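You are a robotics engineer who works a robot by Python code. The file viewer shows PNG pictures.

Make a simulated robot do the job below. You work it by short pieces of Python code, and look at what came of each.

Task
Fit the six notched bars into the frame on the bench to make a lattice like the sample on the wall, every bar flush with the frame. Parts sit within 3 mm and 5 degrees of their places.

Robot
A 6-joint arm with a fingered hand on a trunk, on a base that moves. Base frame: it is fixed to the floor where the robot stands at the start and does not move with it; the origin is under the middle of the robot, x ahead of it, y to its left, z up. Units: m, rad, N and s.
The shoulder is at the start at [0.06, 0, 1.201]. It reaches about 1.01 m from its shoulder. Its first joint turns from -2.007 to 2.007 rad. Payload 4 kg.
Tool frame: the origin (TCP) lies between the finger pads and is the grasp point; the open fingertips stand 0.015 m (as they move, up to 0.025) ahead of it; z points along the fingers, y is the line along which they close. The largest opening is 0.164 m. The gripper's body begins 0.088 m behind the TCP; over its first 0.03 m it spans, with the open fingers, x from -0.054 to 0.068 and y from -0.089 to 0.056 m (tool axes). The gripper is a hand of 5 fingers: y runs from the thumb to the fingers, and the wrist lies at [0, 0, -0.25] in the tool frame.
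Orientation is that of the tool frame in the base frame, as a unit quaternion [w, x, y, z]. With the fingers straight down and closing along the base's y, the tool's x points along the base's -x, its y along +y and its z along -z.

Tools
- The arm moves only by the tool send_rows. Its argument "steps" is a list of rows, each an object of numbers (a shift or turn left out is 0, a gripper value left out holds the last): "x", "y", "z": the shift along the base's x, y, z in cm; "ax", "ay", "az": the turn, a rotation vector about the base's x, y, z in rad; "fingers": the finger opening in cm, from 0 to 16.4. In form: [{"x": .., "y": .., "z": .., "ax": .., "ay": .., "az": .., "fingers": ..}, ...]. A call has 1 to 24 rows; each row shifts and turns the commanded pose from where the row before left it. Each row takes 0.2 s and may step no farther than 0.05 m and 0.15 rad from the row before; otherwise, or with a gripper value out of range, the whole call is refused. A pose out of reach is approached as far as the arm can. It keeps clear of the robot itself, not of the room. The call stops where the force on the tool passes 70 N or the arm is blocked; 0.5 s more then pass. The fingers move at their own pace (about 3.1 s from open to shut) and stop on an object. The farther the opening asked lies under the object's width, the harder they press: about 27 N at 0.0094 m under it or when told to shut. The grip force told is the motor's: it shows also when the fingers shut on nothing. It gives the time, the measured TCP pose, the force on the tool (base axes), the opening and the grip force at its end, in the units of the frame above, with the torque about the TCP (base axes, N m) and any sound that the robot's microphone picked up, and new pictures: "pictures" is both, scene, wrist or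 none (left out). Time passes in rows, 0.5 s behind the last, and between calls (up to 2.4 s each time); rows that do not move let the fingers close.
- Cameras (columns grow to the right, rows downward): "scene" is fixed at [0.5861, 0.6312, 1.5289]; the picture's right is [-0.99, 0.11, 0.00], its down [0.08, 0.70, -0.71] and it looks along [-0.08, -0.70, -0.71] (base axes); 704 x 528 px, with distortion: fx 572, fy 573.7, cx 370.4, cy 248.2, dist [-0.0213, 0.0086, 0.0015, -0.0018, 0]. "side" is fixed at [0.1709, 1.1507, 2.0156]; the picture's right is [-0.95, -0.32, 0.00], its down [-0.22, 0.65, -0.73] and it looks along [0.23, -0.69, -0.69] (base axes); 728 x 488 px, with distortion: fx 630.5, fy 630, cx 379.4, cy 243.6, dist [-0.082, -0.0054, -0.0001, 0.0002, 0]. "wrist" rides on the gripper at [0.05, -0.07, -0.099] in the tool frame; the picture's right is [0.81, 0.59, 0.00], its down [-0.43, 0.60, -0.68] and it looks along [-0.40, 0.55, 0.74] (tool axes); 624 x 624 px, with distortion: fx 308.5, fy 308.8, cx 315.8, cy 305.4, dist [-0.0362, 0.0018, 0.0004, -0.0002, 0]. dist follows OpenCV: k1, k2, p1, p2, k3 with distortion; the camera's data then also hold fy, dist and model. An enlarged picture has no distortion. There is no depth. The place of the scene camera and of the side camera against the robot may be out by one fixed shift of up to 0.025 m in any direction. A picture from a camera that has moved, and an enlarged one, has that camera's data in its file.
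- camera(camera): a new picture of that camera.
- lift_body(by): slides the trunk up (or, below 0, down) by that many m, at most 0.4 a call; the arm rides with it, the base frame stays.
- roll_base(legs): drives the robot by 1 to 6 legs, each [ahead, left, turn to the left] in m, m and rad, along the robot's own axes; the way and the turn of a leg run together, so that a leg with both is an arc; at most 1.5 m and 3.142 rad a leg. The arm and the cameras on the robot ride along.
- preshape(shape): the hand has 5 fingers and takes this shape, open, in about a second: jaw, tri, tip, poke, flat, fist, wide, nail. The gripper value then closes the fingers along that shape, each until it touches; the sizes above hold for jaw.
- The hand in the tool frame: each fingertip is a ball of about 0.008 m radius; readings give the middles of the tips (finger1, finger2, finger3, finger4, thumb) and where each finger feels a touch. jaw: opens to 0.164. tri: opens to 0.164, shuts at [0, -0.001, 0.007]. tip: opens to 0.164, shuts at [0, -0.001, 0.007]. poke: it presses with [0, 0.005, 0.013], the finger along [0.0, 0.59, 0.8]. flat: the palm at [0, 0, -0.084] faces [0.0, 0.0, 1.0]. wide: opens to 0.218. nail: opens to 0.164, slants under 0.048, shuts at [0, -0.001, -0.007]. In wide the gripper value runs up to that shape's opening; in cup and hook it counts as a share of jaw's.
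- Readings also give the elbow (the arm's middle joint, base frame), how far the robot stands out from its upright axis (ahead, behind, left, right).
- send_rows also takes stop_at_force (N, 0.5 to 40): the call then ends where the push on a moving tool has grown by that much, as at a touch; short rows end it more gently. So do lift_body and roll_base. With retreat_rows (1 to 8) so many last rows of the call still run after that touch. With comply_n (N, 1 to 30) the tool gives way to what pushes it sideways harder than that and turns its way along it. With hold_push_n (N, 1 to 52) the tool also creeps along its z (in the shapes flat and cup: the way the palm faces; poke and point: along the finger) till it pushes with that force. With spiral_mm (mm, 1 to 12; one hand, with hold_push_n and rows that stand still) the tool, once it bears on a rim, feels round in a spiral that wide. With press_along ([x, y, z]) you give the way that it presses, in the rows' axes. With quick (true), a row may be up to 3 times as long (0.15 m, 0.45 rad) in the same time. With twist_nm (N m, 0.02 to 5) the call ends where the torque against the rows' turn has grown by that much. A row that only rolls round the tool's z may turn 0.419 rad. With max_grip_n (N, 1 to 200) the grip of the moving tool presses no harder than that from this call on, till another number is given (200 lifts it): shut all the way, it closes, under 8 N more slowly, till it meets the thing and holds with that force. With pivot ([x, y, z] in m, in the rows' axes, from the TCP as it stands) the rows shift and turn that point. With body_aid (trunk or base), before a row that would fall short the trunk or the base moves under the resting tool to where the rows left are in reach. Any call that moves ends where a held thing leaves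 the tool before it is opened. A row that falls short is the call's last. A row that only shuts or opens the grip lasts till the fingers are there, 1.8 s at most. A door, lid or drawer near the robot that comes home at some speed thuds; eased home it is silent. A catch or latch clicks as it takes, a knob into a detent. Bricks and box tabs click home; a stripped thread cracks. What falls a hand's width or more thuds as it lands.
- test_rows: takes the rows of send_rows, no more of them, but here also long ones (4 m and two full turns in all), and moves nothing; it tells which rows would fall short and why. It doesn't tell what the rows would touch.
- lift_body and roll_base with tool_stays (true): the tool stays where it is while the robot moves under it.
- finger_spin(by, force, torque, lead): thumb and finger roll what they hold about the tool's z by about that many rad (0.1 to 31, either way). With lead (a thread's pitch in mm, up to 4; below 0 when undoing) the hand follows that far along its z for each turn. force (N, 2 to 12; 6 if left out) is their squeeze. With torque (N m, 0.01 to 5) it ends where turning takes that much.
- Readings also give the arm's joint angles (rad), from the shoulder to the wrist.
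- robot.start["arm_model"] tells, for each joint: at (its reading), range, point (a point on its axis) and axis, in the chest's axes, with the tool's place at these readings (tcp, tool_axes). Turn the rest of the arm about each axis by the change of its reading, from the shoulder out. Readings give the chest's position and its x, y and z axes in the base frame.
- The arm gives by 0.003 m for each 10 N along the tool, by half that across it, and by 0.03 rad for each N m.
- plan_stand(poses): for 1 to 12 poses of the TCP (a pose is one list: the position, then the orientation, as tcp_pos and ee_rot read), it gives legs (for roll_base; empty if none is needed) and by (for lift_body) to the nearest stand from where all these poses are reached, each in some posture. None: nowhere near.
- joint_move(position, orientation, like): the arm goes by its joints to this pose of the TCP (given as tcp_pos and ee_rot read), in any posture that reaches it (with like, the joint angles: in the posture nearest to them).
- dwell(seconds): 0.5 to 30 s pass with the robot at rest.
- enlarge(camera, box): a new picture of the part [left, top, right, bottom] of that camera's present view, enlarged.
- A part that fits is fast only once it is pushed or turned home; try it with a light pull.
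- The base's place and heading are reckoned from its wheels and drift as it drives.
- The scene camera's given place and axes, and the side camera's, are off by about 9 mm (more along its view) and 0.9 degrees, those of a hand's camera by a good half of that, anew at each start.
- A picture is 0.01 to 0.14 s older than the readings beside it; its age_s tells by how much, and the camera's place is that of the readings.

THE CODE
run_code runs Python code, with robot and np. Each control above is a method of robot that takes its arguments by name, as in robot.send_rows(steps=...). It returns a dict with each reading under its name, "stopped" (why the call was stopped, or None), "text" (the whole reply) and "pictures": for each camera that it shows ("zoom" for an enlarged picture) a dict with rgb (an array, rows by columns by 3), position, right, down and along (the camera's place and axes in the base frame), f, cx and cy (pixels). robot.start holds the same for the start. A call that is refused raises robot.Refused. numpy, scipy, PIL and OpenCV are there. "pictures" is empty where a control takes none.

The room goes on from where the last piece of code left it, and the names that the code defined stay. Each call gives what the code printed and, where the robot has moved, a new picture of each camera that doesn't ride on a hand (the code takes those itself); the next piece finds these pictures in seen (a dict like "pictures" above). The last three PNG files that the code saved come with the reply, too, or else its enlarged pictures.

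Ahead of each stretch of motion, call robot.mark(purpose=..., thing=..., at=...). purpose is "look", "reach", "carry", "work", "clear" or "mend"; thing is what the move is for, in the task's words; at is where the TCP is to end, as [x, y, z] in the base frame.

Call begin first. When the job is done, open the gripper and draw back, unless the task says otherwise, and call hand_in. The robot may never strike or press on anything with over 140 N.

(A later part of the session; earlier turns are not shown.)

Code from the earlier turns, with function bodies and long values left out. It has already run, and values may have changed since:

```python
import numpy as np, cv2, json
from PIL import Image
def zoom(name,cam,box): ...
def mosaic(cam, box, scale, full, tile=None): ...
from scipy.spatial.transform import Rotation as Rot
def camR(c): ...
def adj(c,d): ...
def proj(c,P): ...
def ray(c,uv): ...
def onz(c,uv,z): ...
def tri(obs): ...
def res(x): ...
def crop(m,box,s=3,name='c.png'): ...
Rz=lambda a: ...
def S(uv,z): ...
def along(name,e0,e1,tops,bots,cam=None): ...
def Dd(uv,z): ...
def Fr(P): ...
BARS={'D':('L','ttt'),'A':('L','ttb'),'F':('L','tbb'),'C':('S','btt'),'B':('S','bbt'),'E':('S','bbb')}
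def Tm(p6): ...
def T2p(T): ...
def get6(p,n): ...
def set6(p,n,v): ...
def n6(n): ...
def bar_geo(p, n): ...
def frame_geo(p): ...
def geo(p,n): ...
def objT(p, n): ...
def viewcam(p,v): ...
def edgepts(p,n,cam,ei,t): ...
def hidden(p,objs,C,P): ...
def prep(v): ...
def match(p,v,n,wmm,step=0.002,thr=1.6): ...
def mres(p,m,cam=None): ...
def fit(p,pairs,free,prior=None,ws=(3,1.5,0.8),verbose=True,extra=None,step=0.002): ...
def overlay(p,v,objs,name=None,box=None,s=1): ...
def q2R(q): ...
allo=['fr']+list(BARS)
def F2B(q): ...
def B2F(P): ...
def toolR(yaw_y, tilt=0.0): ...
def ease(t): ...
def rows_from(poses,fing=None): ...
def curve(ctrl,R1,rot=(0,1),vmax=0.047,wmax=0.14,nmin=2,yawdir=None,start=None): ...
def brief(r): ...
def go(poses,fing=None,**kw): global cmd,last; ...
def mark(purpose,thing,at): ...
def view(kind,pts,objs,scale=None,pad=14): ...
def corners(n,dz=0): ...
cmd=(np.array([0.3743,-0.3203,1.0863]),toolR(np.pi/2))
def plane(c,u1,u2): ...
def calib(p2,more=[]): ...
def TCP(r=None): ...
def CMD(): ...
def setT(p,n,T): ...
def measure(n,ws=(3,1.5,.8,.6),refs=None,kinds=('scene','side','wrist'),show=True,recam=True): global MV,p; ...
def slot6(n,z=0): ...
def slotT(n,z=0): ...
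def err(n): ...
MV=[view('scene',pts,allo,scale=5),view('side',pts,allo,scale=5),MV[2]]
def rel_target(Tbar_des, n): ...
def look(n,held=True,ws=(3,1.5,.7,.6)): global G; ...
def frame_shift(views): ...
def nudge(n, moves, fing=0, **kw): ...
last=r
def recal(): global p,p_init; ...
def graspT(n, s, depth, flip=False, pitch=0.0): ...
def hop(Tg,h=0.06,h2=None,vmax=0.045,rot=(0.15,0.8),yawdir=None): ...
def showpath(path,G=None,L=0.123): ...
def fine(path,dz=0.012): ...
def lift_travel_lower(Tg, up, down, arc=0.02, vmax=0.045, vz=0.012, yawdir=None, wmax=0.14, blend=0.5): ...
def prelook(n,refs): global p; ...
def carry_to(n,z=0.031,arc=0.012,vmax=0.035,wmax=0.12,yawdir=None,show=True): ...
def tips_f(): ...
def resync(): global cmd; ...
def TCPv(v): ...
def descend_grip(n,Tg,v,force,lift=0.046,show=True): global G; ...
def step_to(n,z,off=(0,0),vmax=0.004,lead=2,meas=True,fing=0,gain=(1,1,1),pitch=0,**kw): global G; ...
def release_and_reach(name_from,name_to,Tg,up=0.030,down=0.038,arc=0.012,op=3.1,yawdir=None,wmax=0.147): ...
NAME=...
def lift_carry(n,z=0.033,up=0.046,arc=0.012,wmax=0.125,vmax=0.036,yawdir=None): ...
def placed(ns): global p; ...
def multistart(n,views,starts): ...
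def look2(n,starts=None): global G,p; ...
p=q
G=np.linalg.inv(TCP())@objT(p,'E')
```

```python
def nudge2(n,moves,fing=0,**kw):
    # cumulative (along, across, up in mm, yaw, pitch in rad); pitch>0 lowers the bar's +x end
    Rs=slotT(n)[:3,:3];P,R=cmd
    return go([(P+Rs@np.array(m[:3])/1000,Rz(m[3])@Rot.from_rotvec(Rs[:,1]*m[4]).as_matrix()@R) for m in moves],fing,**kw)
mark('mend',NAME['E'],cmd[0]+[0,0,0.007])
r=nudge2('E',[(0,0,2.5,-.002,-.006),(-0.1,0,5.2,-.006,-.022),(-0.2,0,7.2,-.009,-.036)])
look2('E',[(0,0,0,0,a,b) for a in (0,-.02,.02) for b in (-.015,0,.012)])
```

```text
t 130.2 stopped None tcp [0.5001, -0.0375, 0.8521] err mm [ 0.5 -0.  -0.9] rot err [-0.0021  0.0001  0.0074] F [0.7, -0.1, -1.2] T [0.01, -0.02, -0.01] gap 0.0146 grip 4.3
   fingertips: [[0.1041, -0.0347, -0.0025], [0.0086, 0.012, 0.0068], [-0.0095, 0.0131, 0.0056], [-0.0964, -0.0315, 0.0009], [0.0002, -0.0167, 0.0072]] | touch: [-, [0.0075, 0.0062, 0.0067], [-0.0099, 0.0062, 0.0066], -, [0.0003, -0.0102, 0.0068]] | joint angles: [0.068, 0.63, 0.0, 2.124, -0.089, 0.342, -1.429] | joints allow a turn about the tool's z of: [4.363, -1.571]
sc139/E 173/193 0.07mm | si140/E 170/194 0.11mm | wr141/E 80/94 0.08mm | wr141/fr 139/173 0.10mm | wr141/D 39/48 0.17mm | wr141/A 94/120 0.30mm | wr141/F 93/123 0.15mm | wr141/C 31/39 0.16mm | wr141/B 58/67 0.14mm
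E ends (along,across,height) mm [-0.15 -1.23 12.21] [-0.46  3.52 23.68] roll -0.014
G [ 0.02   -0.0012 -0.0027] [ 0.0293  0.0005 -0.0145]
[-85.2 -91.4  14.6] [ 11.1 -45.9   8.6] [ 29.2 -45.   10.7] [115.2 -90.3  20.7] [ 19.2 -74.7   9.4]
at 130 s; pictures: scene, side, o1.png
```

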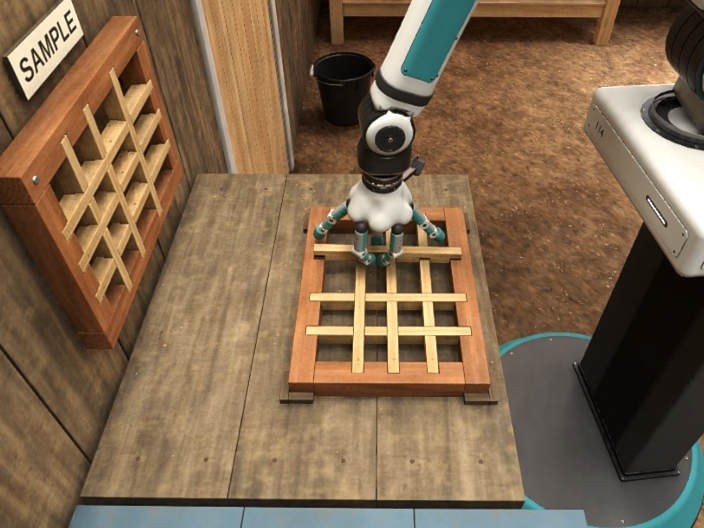

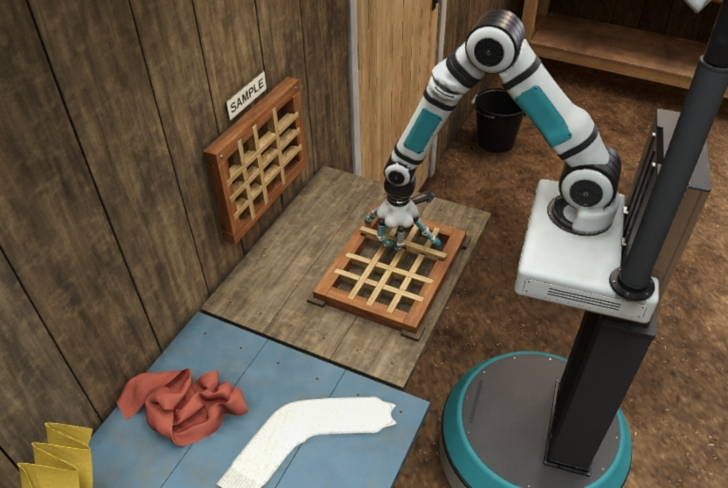

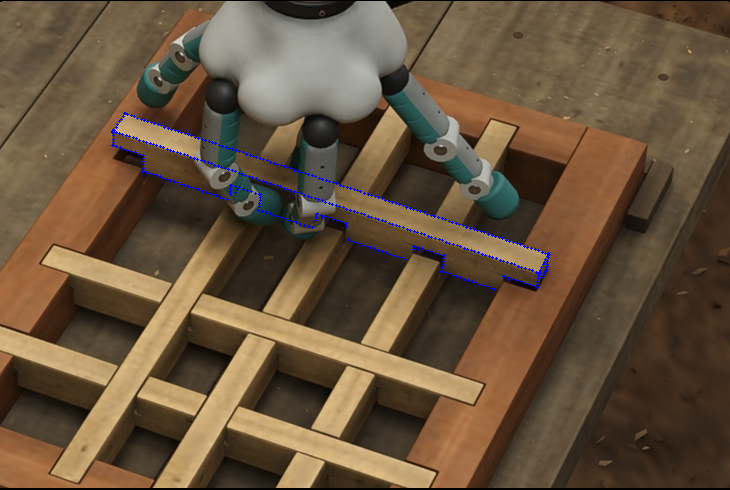

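```python
mark('work',NAME['E'],(slotT('E')@np.linalg.inv(G))[:3,3])
r=nudge2('E',[(0,0,-0.2,-.007,0),(0.1,0,-0.5,-.014,0),(0.2,-0.2,-0.9,-.020,0),(0.2,-0.6,-1.5,-.024,0),(0.2,-1.0,-2.2,-.025,0)])
look2('E',[(0,0,0,0,a,b) for a in (0,-.02,.02) for b in (-.012,0,.012)])
```

```text
t 131.4 stopped None tcp [0.4999, -0.0367, 0.8499] err mm [ 0.2  1.8 -0.9] rot err [0.0025 0.0014 0.0104] F [0.6, 0.3, -0.8] T [0.01, -0.04, 0.0] gap 0.0146 grip 3.9
   fingertips: [[0.1041, -0.0347, -0.0025], [0.0086, 0.012, 0.0068], [-0.0095, 0.0131, 0.0056], [-0.0964, -0.0315, 0.0009], [0.0002, -0.0167, 0.0072]] | touch: [-, [0.0076, 0.0061, 0.0078], [-0.0096, 0.0072, 0.0055], -, [0.0004, -0.0097, 0.0072]] | joint angles: [0.072, 0.635, 0.0, 2.122, -0.077, 0.34, -1.424] | joints allow a turn about the tool's z of: [4.363, -1.571]
sc142/E 156/176 0.07mm | si143/E 152/177 0.11mm | wr144/E 77/90 0.07mm | wr144/fr 146/174 0.07mm | wr144/D 37/45 0.09mm | wr144/A 76/118 0.33mm | wr144/F 94/119 0.14mm | wr144/C 34/44 0.15mm | wr144/B 50/63 0.12mm
E ends (along,across,height) mm [-0.41  0.05 11.29] [-0.62  1.1  21.47] roll -0.008
G [ 0.0198 -0.0031 -0.0033] [ 0.0365  0.0038 -0.0165]
[-86.2 -88.3  12.4] [ 11.1 -44.9   6.5] [ 29.2 -44.4   8.5] [114.2 -91.6  18.2] [ 18.5 -73.9   7.1]
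at 131 s; pictures: scene, side, o1.png
```

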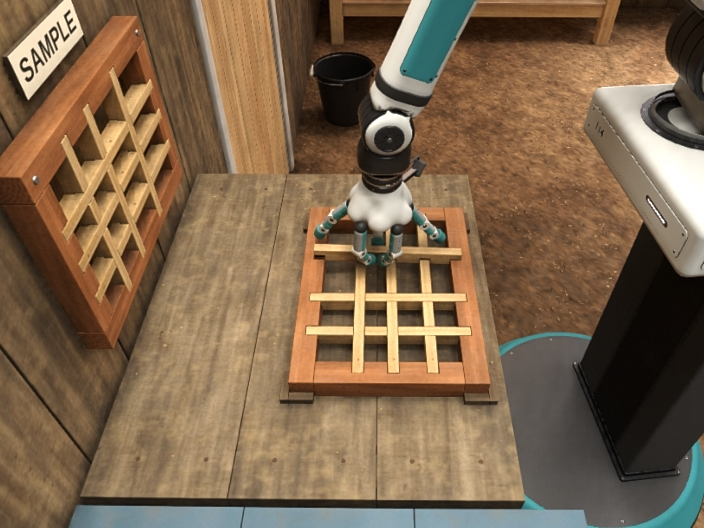

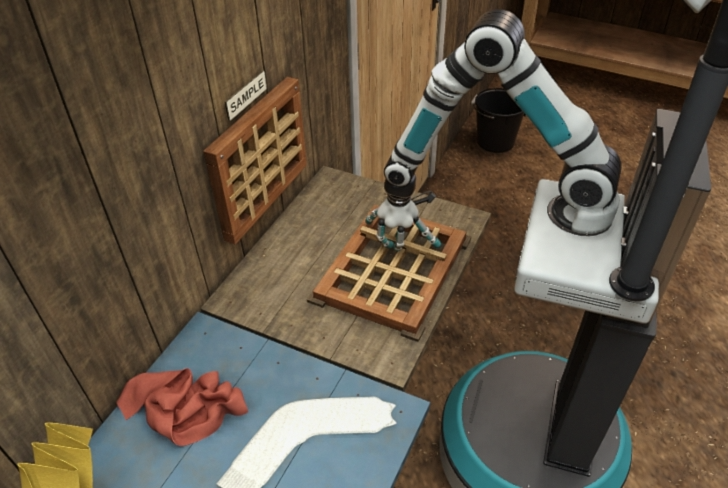

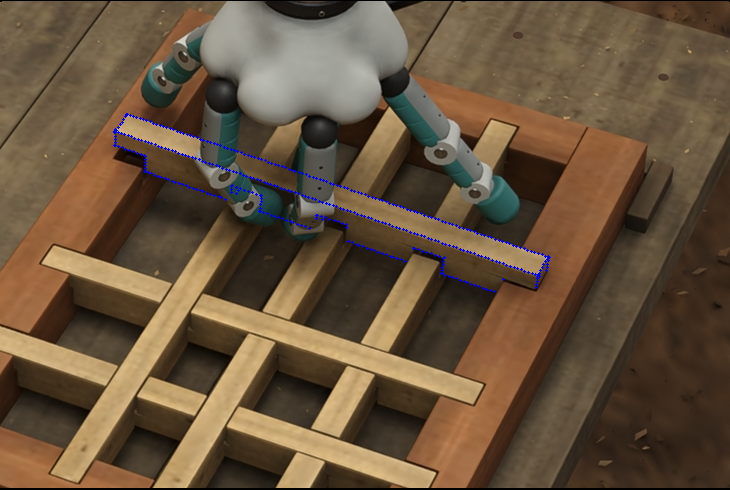

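```python
r=nudge2('E',[(0.3,-0.2,-0.6,0,0),(0.5,-0.4,-1.8,0,0),(0.5,-0.4,-3.2,0,0),(0.5,-0.4,-4.6,0,0),(0.5,-0.4,-5.8,0,0)],stop_at_force=4)
look2('E',[(0,0,0,0,a,b) for a in (0,-.02,.02,.04) for b in (0,)])
```

```text
t 132.7 stopped None tcp [0.4996, -0.0371, 0.8445] err mm [-0.5  1.8 -0.5] rot err [0.0025 0.0014 0.0104] F [0.8, -0.9, 0.1] T [0.0, 0.0, -0.01] gap 0.0147 grip 4.6
   fingertips: [[0.1041, -0.0347, -0.0025], [0.0078, 0.0125, 0.007], [-0.0106, 0.0138, 0.0059], [-0.0964, -0.0315, 0.0009], [0.0, -0.0142, 0.0071]] | touch: [-, [0.0087, 0.0077, 0.0075], [-0.01, 0.0066, 0.0064], -, [-0.0006, -0.0107, 0.0066]] | joint angles: [0.073, 0.651, 0.0, 2.117, -0.079, 0.33, -1.422] | joints allow a turn about the tool's z of: [4.363, -1.571]
sc145/E 137/152 0.12mm | si146/E 135/154 0.16mm | wr147/E 56/64 0.06mm | wr147/fr 146/181 0.08mm | wr147/D 32/36 0.09mm | wr147/A 77/106 0.29mm | wr147/F 90/124 0.13mm | wr147/C 35/43 0.11mm | wr147/B 56/63 0.06mm
E ends (along,across,height) mm [-0.38  0.5  10.78] [-0.38 -0.28 11.89] roll -0.01
G [ 0.0189 -0.003  -0.0036] [ 0.0295  0.0408 -0.0142]
[-86.5 -88.7   7. ] [ 11.7 -44.9   0.9] [ 30.  -44.2   2.8] [114.  -92.1  12.8] [ 18.6 -71.8   1.8]
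at 133 s; pictures: scene, side, o1.png
```

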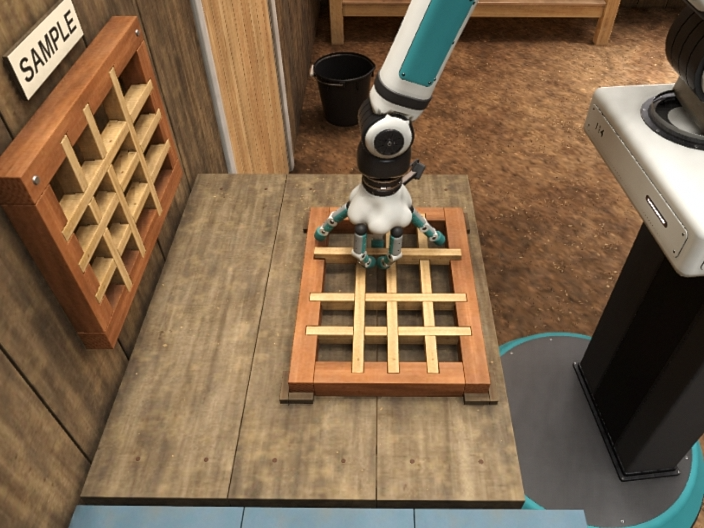

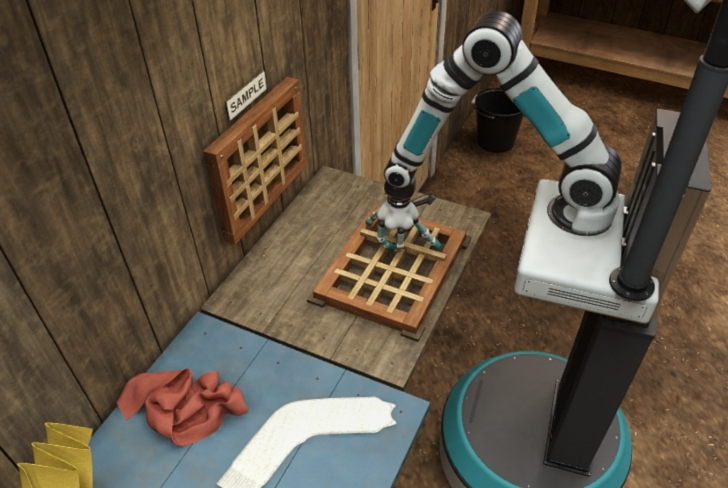

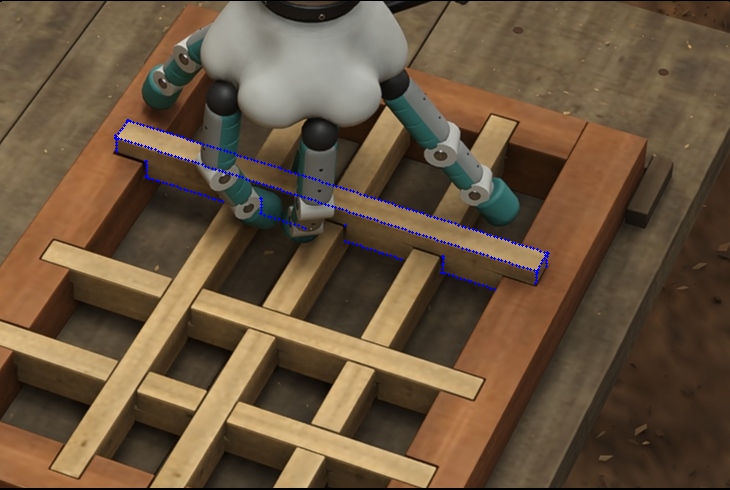

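```python
r=nudge2('E',[(0.3,0,0,.002,0),(0.6,0.1,0,.004,0),(0.8,0.1,0,.005,0),(0.8,0.1,0,.005,0),(0.6,0.1,0,.005,0),(0.4,0.1,0,.005,0)],hold_push_n=3.5); resync()
look2('E',[(0,0,0,0,a,b) for a in (0,-.02,.02,.04,-.04) for b in (0,)])
overlay(p,MV[0],['E'],'o2.png',s=1.2);
```

```text
t 134.1 stopped None tcp [0.5005, -0.0388, 0.8427] err mm [-0.   0.1 -2.3] rot err [0.0025 0.0014 0.0054] F [-0.6, 0.5, 2.4] T [0.04, 0.0, 0.03] gap 0.0145 grip 4.4
   fingertips: [[0.1041, -0.0347, -0.0025], [0.0078, 0.0125, 0.007], [-0.0088, 0.0129, 0.006], [-0.0964, -0.0315, 0.0009], [0.0, -0.0142, 0.0071]] | touch: [-, [0.012, 0.0098, 0.0069], [-0.0122, 0.0086, 0.0074], -, [0.0001, -0.0094, 0.0074]] | joint angles: [0.075, 0.656, 0.0, 2.115, -0.075, 0.326, -1.426] | joints allow a turn about the tool's z of: [4.363, -1.571]
sc148/E 141/156 0.07mm | si149/E 127/150 0.11mm | wr150/E 53/64 0.07mm | wr150/fr 141/182 0.11mm | wr150/D 31/37 0.08mm | wr150/A 88/106 0.11mm | wr150/F 104/129 0.09mm | wr150/C 41/42 0.10mm | wr150/B 51/63 0.10mm
E ends (along,across,height) mm [-0.08  0.26  8.37] [-0.09 -0.15 10.09] roll -0.004
G [ 0.0198 -0.0016 -0.0034] [ 0.0307  0.0382 -0.0194]
[-85.4 -90.3   5.2] [ 12.8 -46.5  -0.9] [ 29.3 -46.6   0.9] [115.1 -93.6  11. ] [ 19.7 -73.4  -0. ]
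at 134 s; pictures: scene, side, o1.png, o2.png
```

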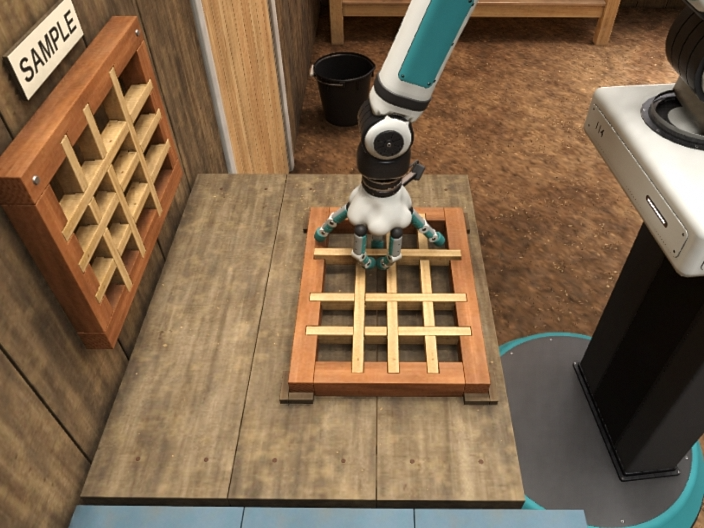

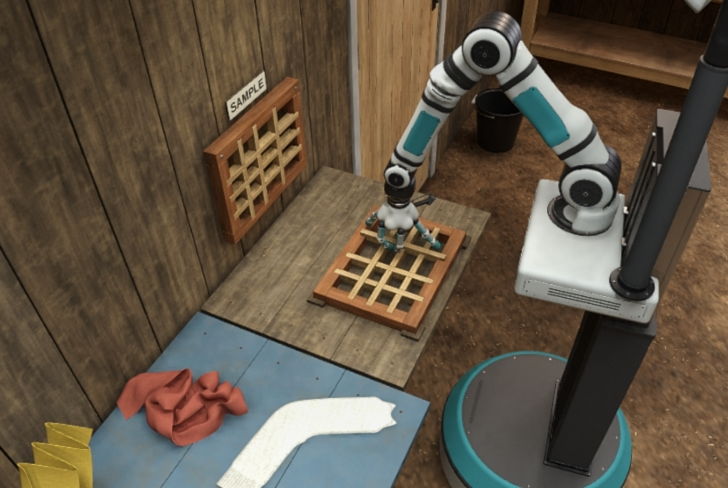

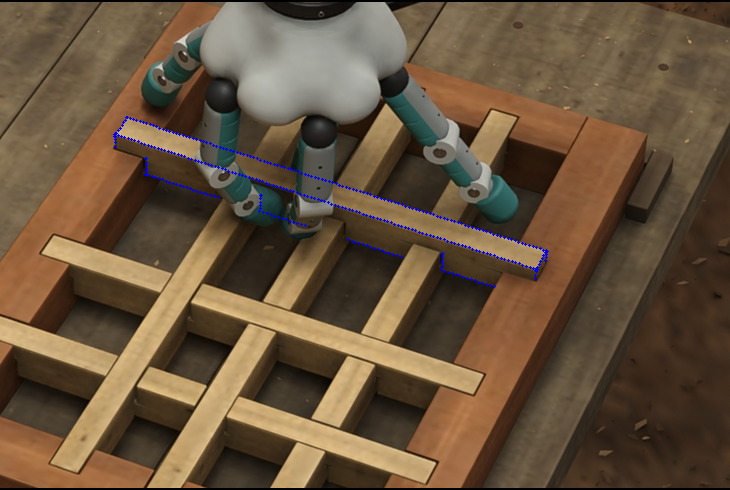

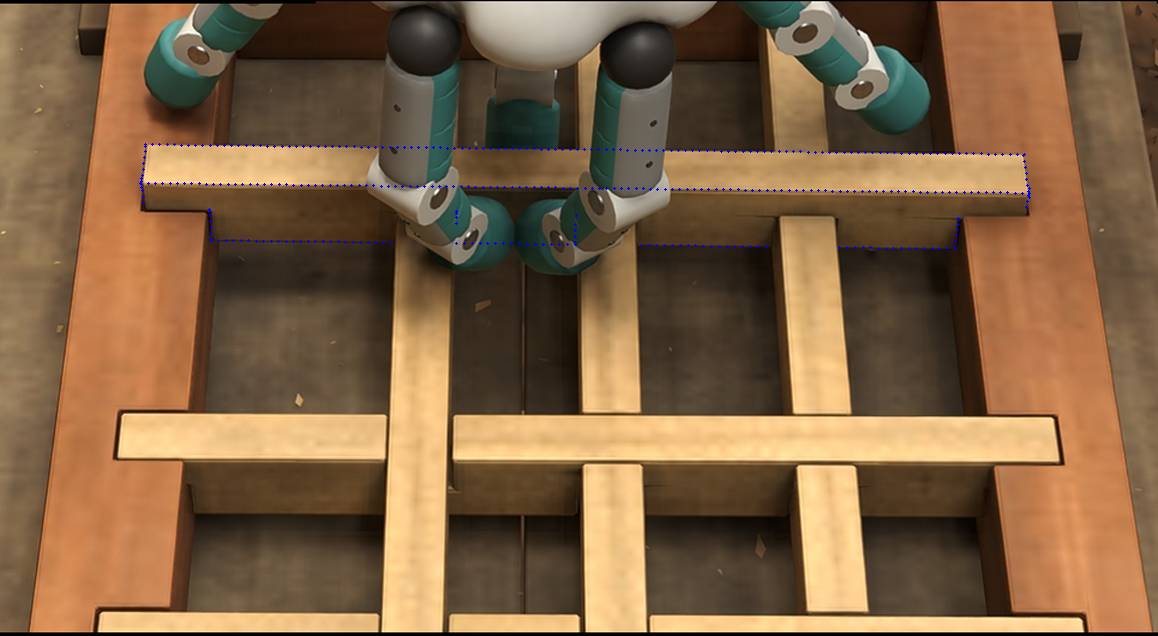

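```python
mark('clear',NAME['E'],cmd[0]+[0,0,0.02])
r=nudge('E',[(0,0,0.3),(0,0,0.6),(0,0.2,1.5),(0,0.5,4),(0,0.5,10),(0,0.5,17),(0,0.5,20)],fing=2.3)
set6(p,'E',slot6('E',0.0004))
T=measure('E',ws=(5,2.5,1,.6),show=False); err('E'); tips_f()
Image.fromarray(overlay(p,MV[1],['E'])).save('o1.png'); Image.fromarray(MV[0]['cam']['rgb']).save('o2.png')
```

```text
t 136.8 stopped None tcp [0.4987, -0.0385, 0.862] err mm [-1.9 -0.2 -0.7] rot err [0. 0. 0.] F [-0.5, 0.3, 0.3] T [0.01, 0.0, -0.02] gap 0.0227 grip 0.0
   fingertips: [[0.1071, -0.0344, -0.0058], [0.0138, 0.0159, 0.0066], [-0.0124, 0.016, 0.0068], [-0.1072, -0.0346, -0.0061], [-0.0007, -0.0197, 0.0077]] | joint angles: [0.072, 0.606, 0.0, 2.129, -0.072, 0.361, -1.428] | joints allow a turn about the tool's z of: [4.363, -1.571]
sc151/E 131/151 0.05mm | si152/E 122/140 0.13mm | wr153/E 74/84 0.06mm | wr153/fr 166/184 0.10mm | wr153/D 34/58 0.14mm | wr153/A 103/132 0.12mm | wr153/F 124/152 0.12mm | wr153/C 50/60 0.08mm | wr153/B 65/68 0.10mm
E pose mm/mrad [ -0.09 -60.22  -0.14  -8.02   0.66   0.78] sd [0.19 0.11 0.12 7.28 1.68 1.46]
wrist dev [-0.8 -1.   0.1 -0.4 -0.1 -0.1]
E ends (along,across,height) mm [-0.1  -0.38 -0.06] [-0.1  -0.19 -0.22] roll -0.008
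[-90.3 -89.7  27.7] [  5.  -42.8  18.5] [ 31.2 -43.5  19.5] [123.6 -96.8  37.8] [ 18.4 -78.8  18.8]
at 137 s; pictures: scene, side, o1.png, o2.png
```

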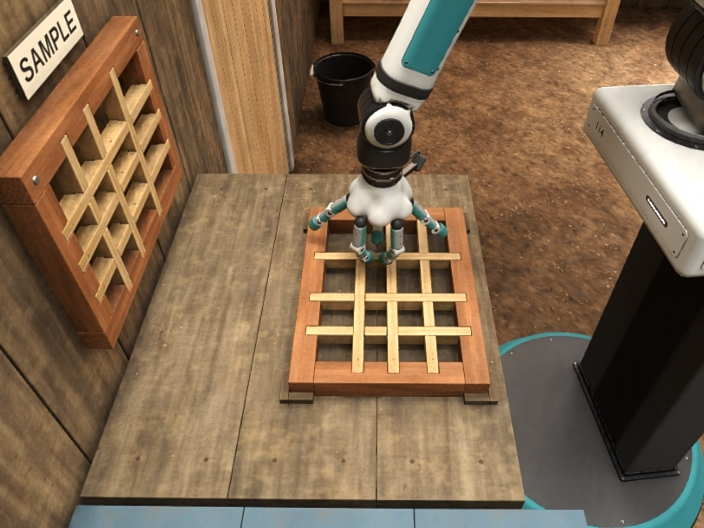

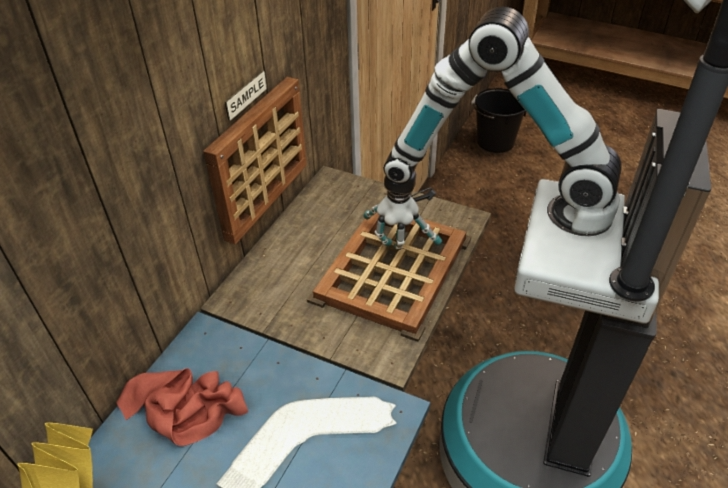

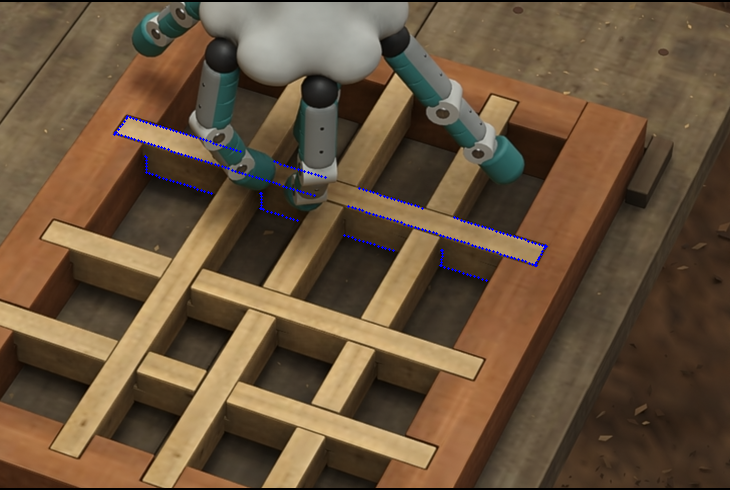

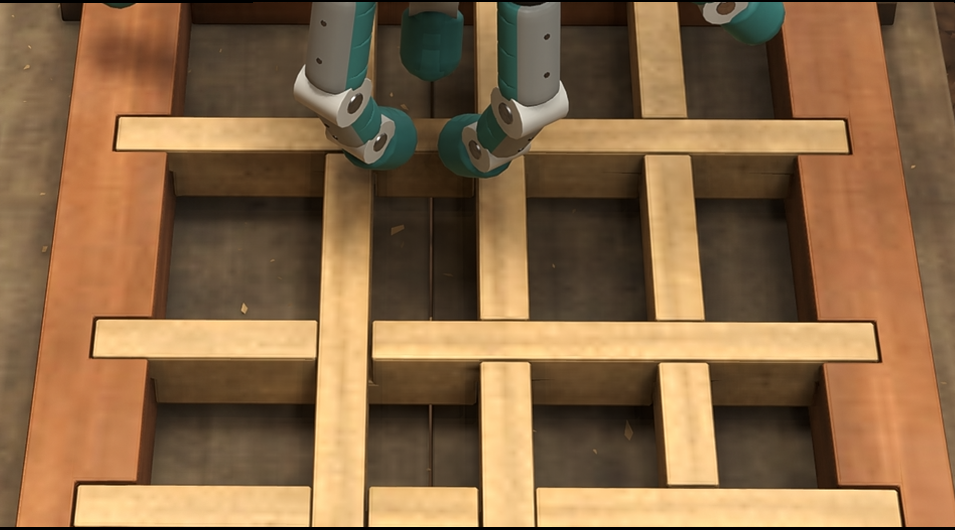

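```python
P1=np.array([0.42,-0.22,1.06]); mark('clear','lattice',P1)
path=curve([cmd[0]+[0,0,0.10],P1],toolR(np.pi/2),vmax=0.04)
r=go(path,[4.0]+[16.4]*(len(path)-1))
if last['finger_gap']<0.15: r=go([cmd],16.4)
vs=[view(kd,corners('fr'),allo,scale=5,pad=20) for kd in ('scene','side')]
frame_shift(vs)
q,sd=fit(p,[(v,n) for v in vs for n in BARS],[a for n in BARS for a in n6(n)],{a:(0,0.02) for n in BARS for a in (n+'.rx',)},ws=(1.5,1,.6))
p=q
for n in BARS: err(n)
Image.fromarray(vs[0]['cam']['rgb']).save('f1.png'); Image.fromarray(vs[1]['cam']['rgb']).save('f2.png')
```

```text
t 139.6 stopped None tcp [0.418, -0.2199, 1.0603] err mm [-2.   0.1  0.3] rot err [ 0.002 -0.     0.   ] F [0.0, 0.0, -0.1] T [0.0, 0.02, 0.0] gap 0.1633 grip 0.0
   fingertips: [[0.1128, -0.037, -0.0112], [0.053, 0.0727, 0.0068], [-0.0527, 0.0733, 0.0072], [-0.1113, -0.0362, -0.0088], [-0.0001, -0.0898, 0.0069]] | joint angles: [0.555, 0.138, 0.0, 2.143, 0.003, 0.859, -2.128] | joints allow a turn about the tool's z of: [5.061, -0.873]
sc154/fr 680/762 0.04mm | si155/fr 698/822 0.11mm
frame shift mm/mrad [-0.03  0.61  0.    0.    0.    0.69]
sc154/D 181/189 0.07mm | sc154/A 130/152 0.06mm | sc154/F 125/184 0.08mm | sc154/C 161/172 0.04mm | sc154/B 163/173 0.04mm | sc154/E 163/175 0.04mm | si155/D 225/244 0.08mm | si155/A 216/236 0.09mm | si155/F 229/247 0.07mm | si155/C 158/169 0.09mm | si155/B 155/165 0.12mm | si155/E 160/168 0.12mm
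D ends (along,across,height) mm [ 0.36 -0.18  0.24] [ 0.36 -0.19  0.04] roll -0.009
A ends (along,across,height) mm [0.12 0.1  0.02] [ 0.12  0.16 -0.38] roll -0.003
F ends (along,across,height) mm [ 1.77 -0.13  1.37] [1.77 0.27 1.82] roll -0.005
C ends (along,across,height) mm [0.   1.19 0.91] [0.   0.68 0.07] roll -0.006
B ends (along,across,height) mm [-0.11 -0.07  0.1 ] [-0.11  0.34  0.12] roll -0.006
E ends (along,across,height) mm [-0.05 -0.51 -0.24] [-0.05 -0.   -0.03] roll -0.009
at 140 s; pictures: scene, side, f1.png, f2.png
```

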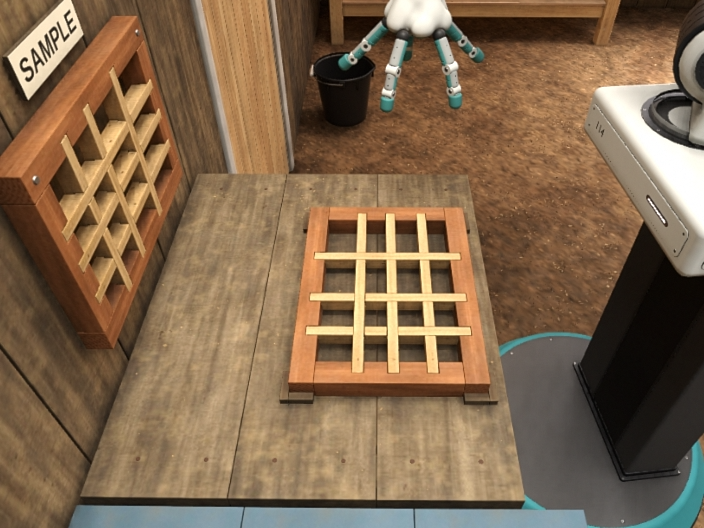

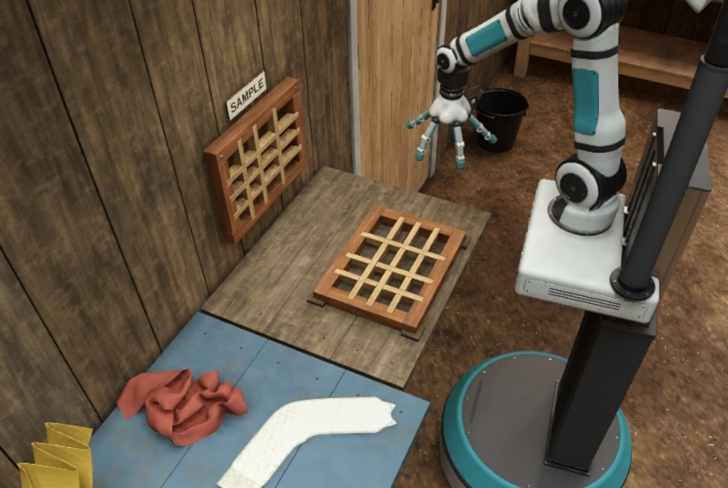

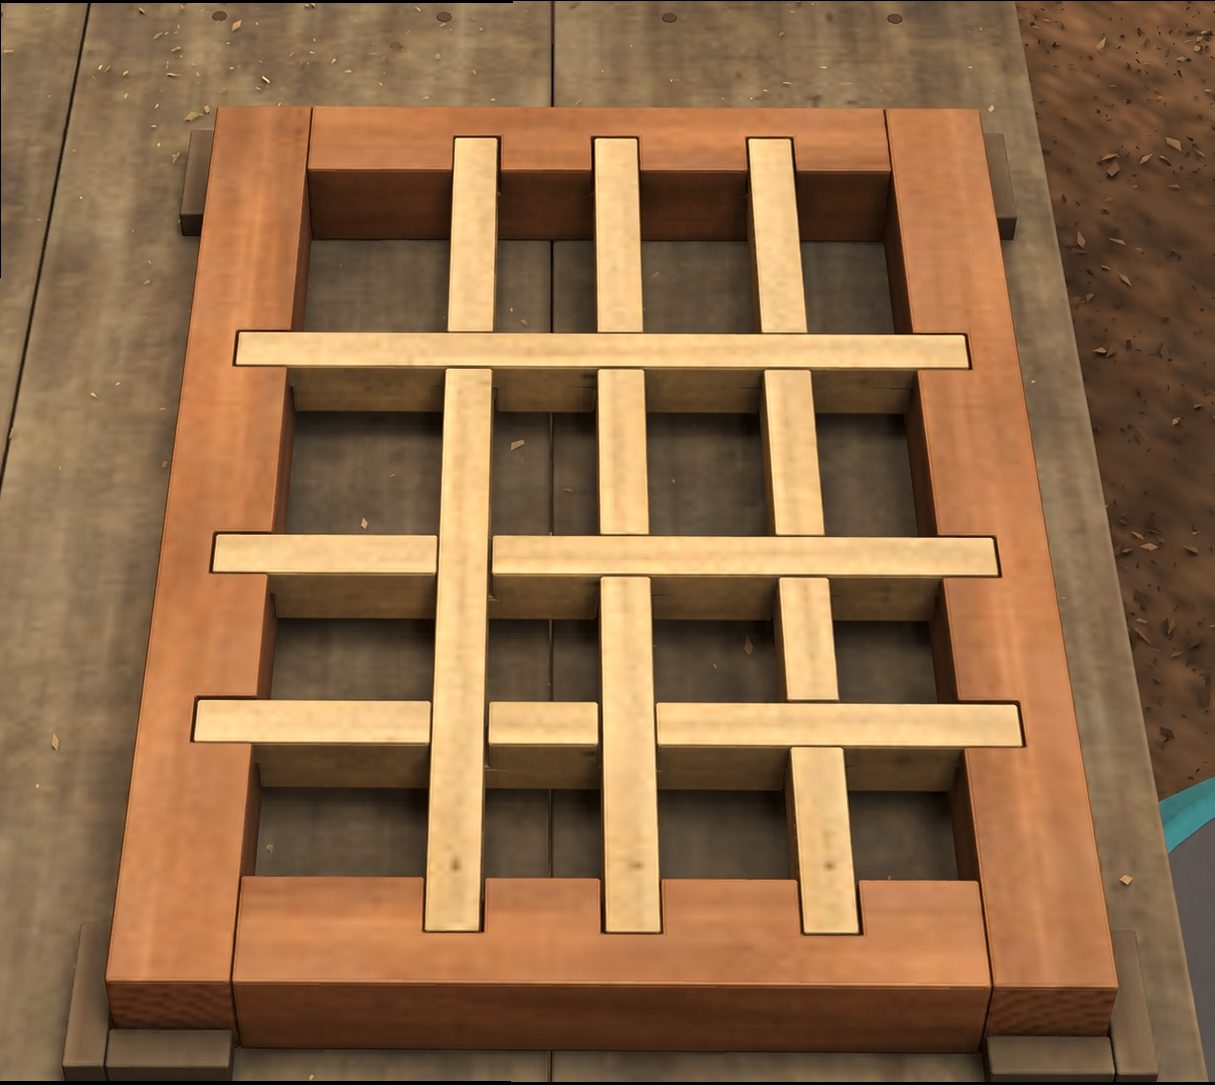

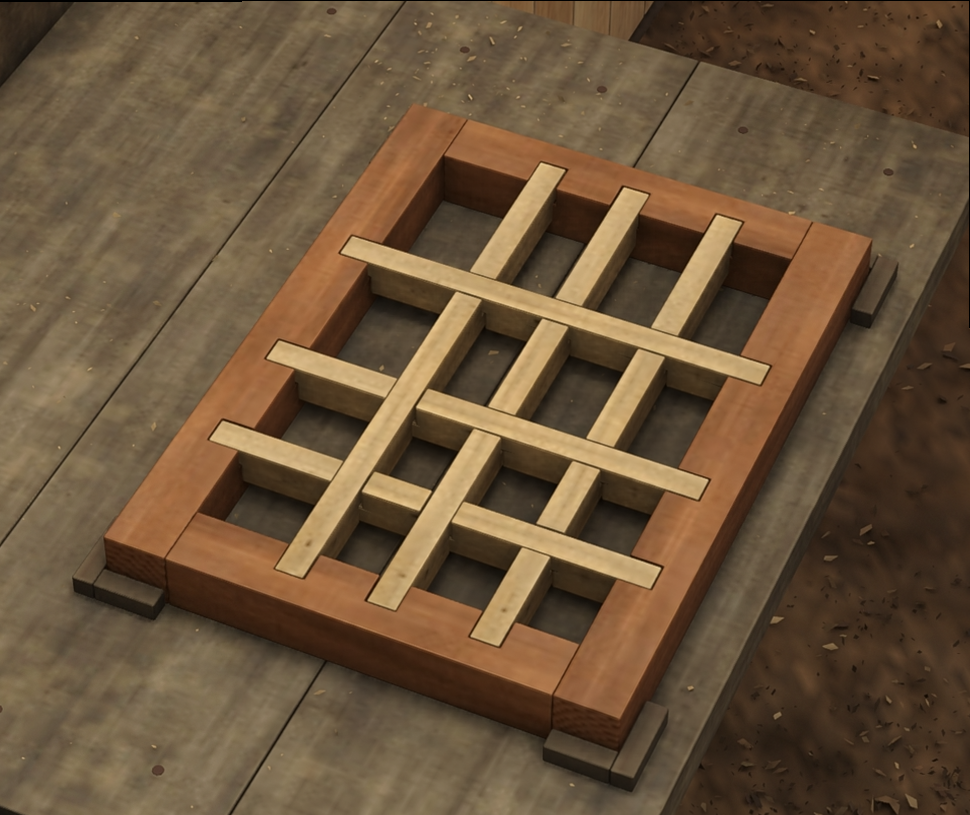

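```python
vw=view('wrist',corners('fr'),allo,scale=4,pad=12)
q=frame_shift(vs); ids=n6(vw['id']); set6(q,vw['id'],np.zeros(6))
for n in BARS: set6(q,n,slot6(n,0.0003))
pr={a:(0,0.003 if i<3 else .006) for i,a in enumerate(ids)}
q,sd=fit(q,[(vw,o) for o in allo],ids,pr,ws=(4,2,1))
q,sd=fit(q,[(v,n) for v in vs+[vw] for n in allo],[a for n in BARS for a in n6(n)]+ids,{**pr,**{n+'.rx':(0,0.02) for n in BARS}},ws=(1.5,1,.6),verbose=False)
p=q
for n in BARS: err(n)
Image.fromarray(vw['cam']['rgb']).save('f3.png')
```

```text
sc154/fr 700/782 0.04mm | si155/fr 698/802 0.11mm
frame shift mm/mrad [-0.03  0.61  0.    0.    0.    0.69]
wr156/fr 599/737 0.11mm | wr156/D 119/126 0.10mm | wr156/A 197/233 0.30mm | wr156/F 180/227 0.45mm | wr156/C 150/183 0.23mm | wr156/B 170/184 0.06mm | wr156/E 170/181 0.12mm
D ends (along,across,height) mm [ 0.03 -0.08  0.38] [ 0.03 -0.34  0.34] roll -0.007
A ends (along,across,height) mm [0.04 0.33 0.47] [0.04 0.14 0.29] roll -0.004
F ends (along,across,height) mm [ 0.04 -0.51  0.42] [ 0.04 -0.53  0.39] roll -0.003
C ends (along,across,height) mm [-0.05  0.37  0.49] [-0.05  0.35  0.53] roll -0.002
B ends (along,across,height) mm [ 0.05 -0.21  0.53] [ 0.05 -0.03  0.48] roll -0.003
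E ends (along,across,height) mm [ 0.12 -0.29  0.5 ] [ 0.12 -0.21  0.43] roll -0.006
at 140 s; pictures: f3.png
```

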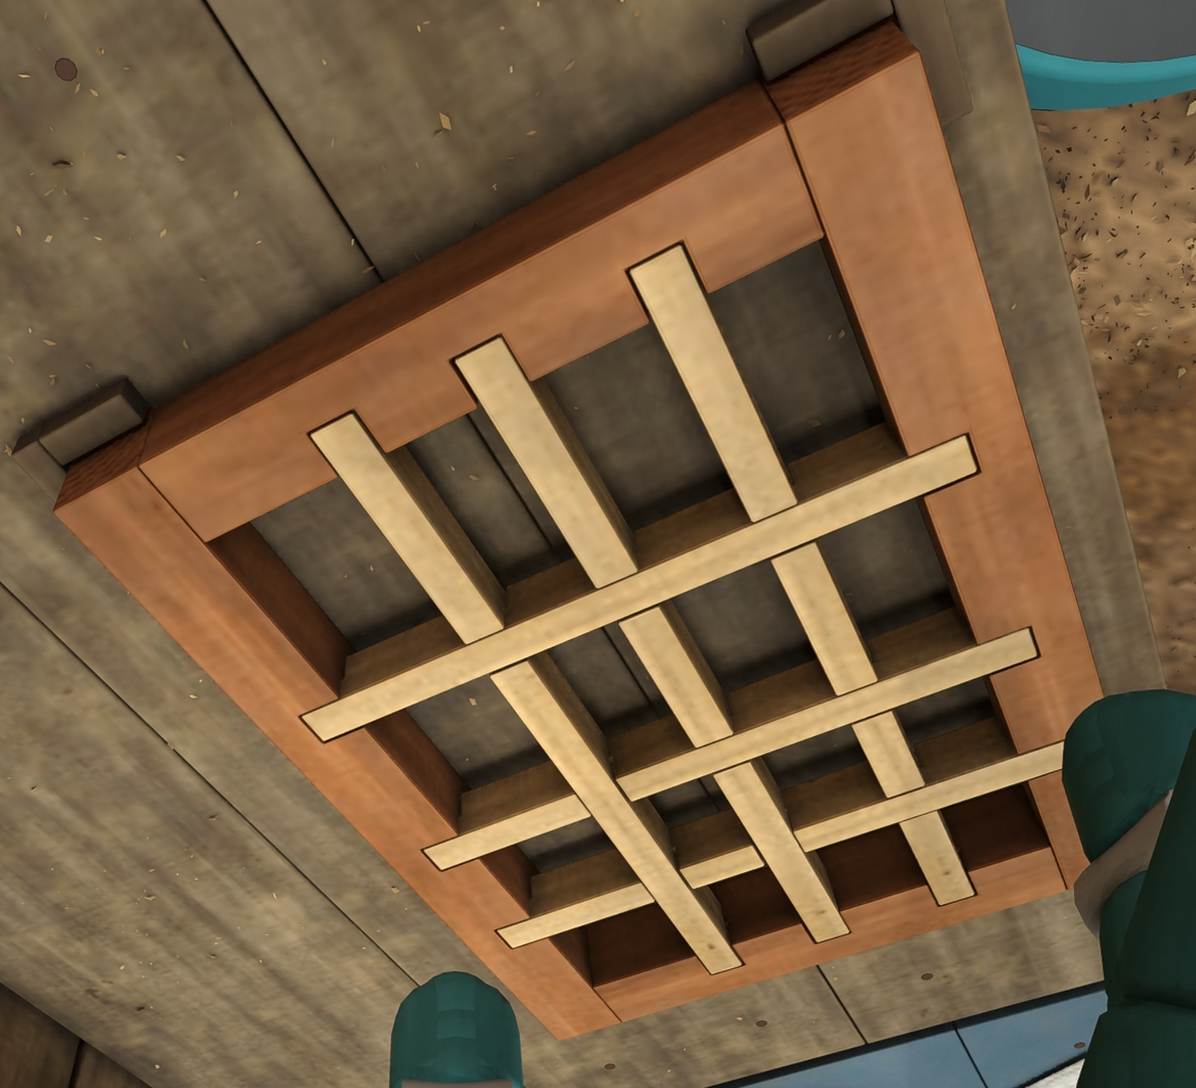

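Request:
hand_in()

```text
Handed in.
```

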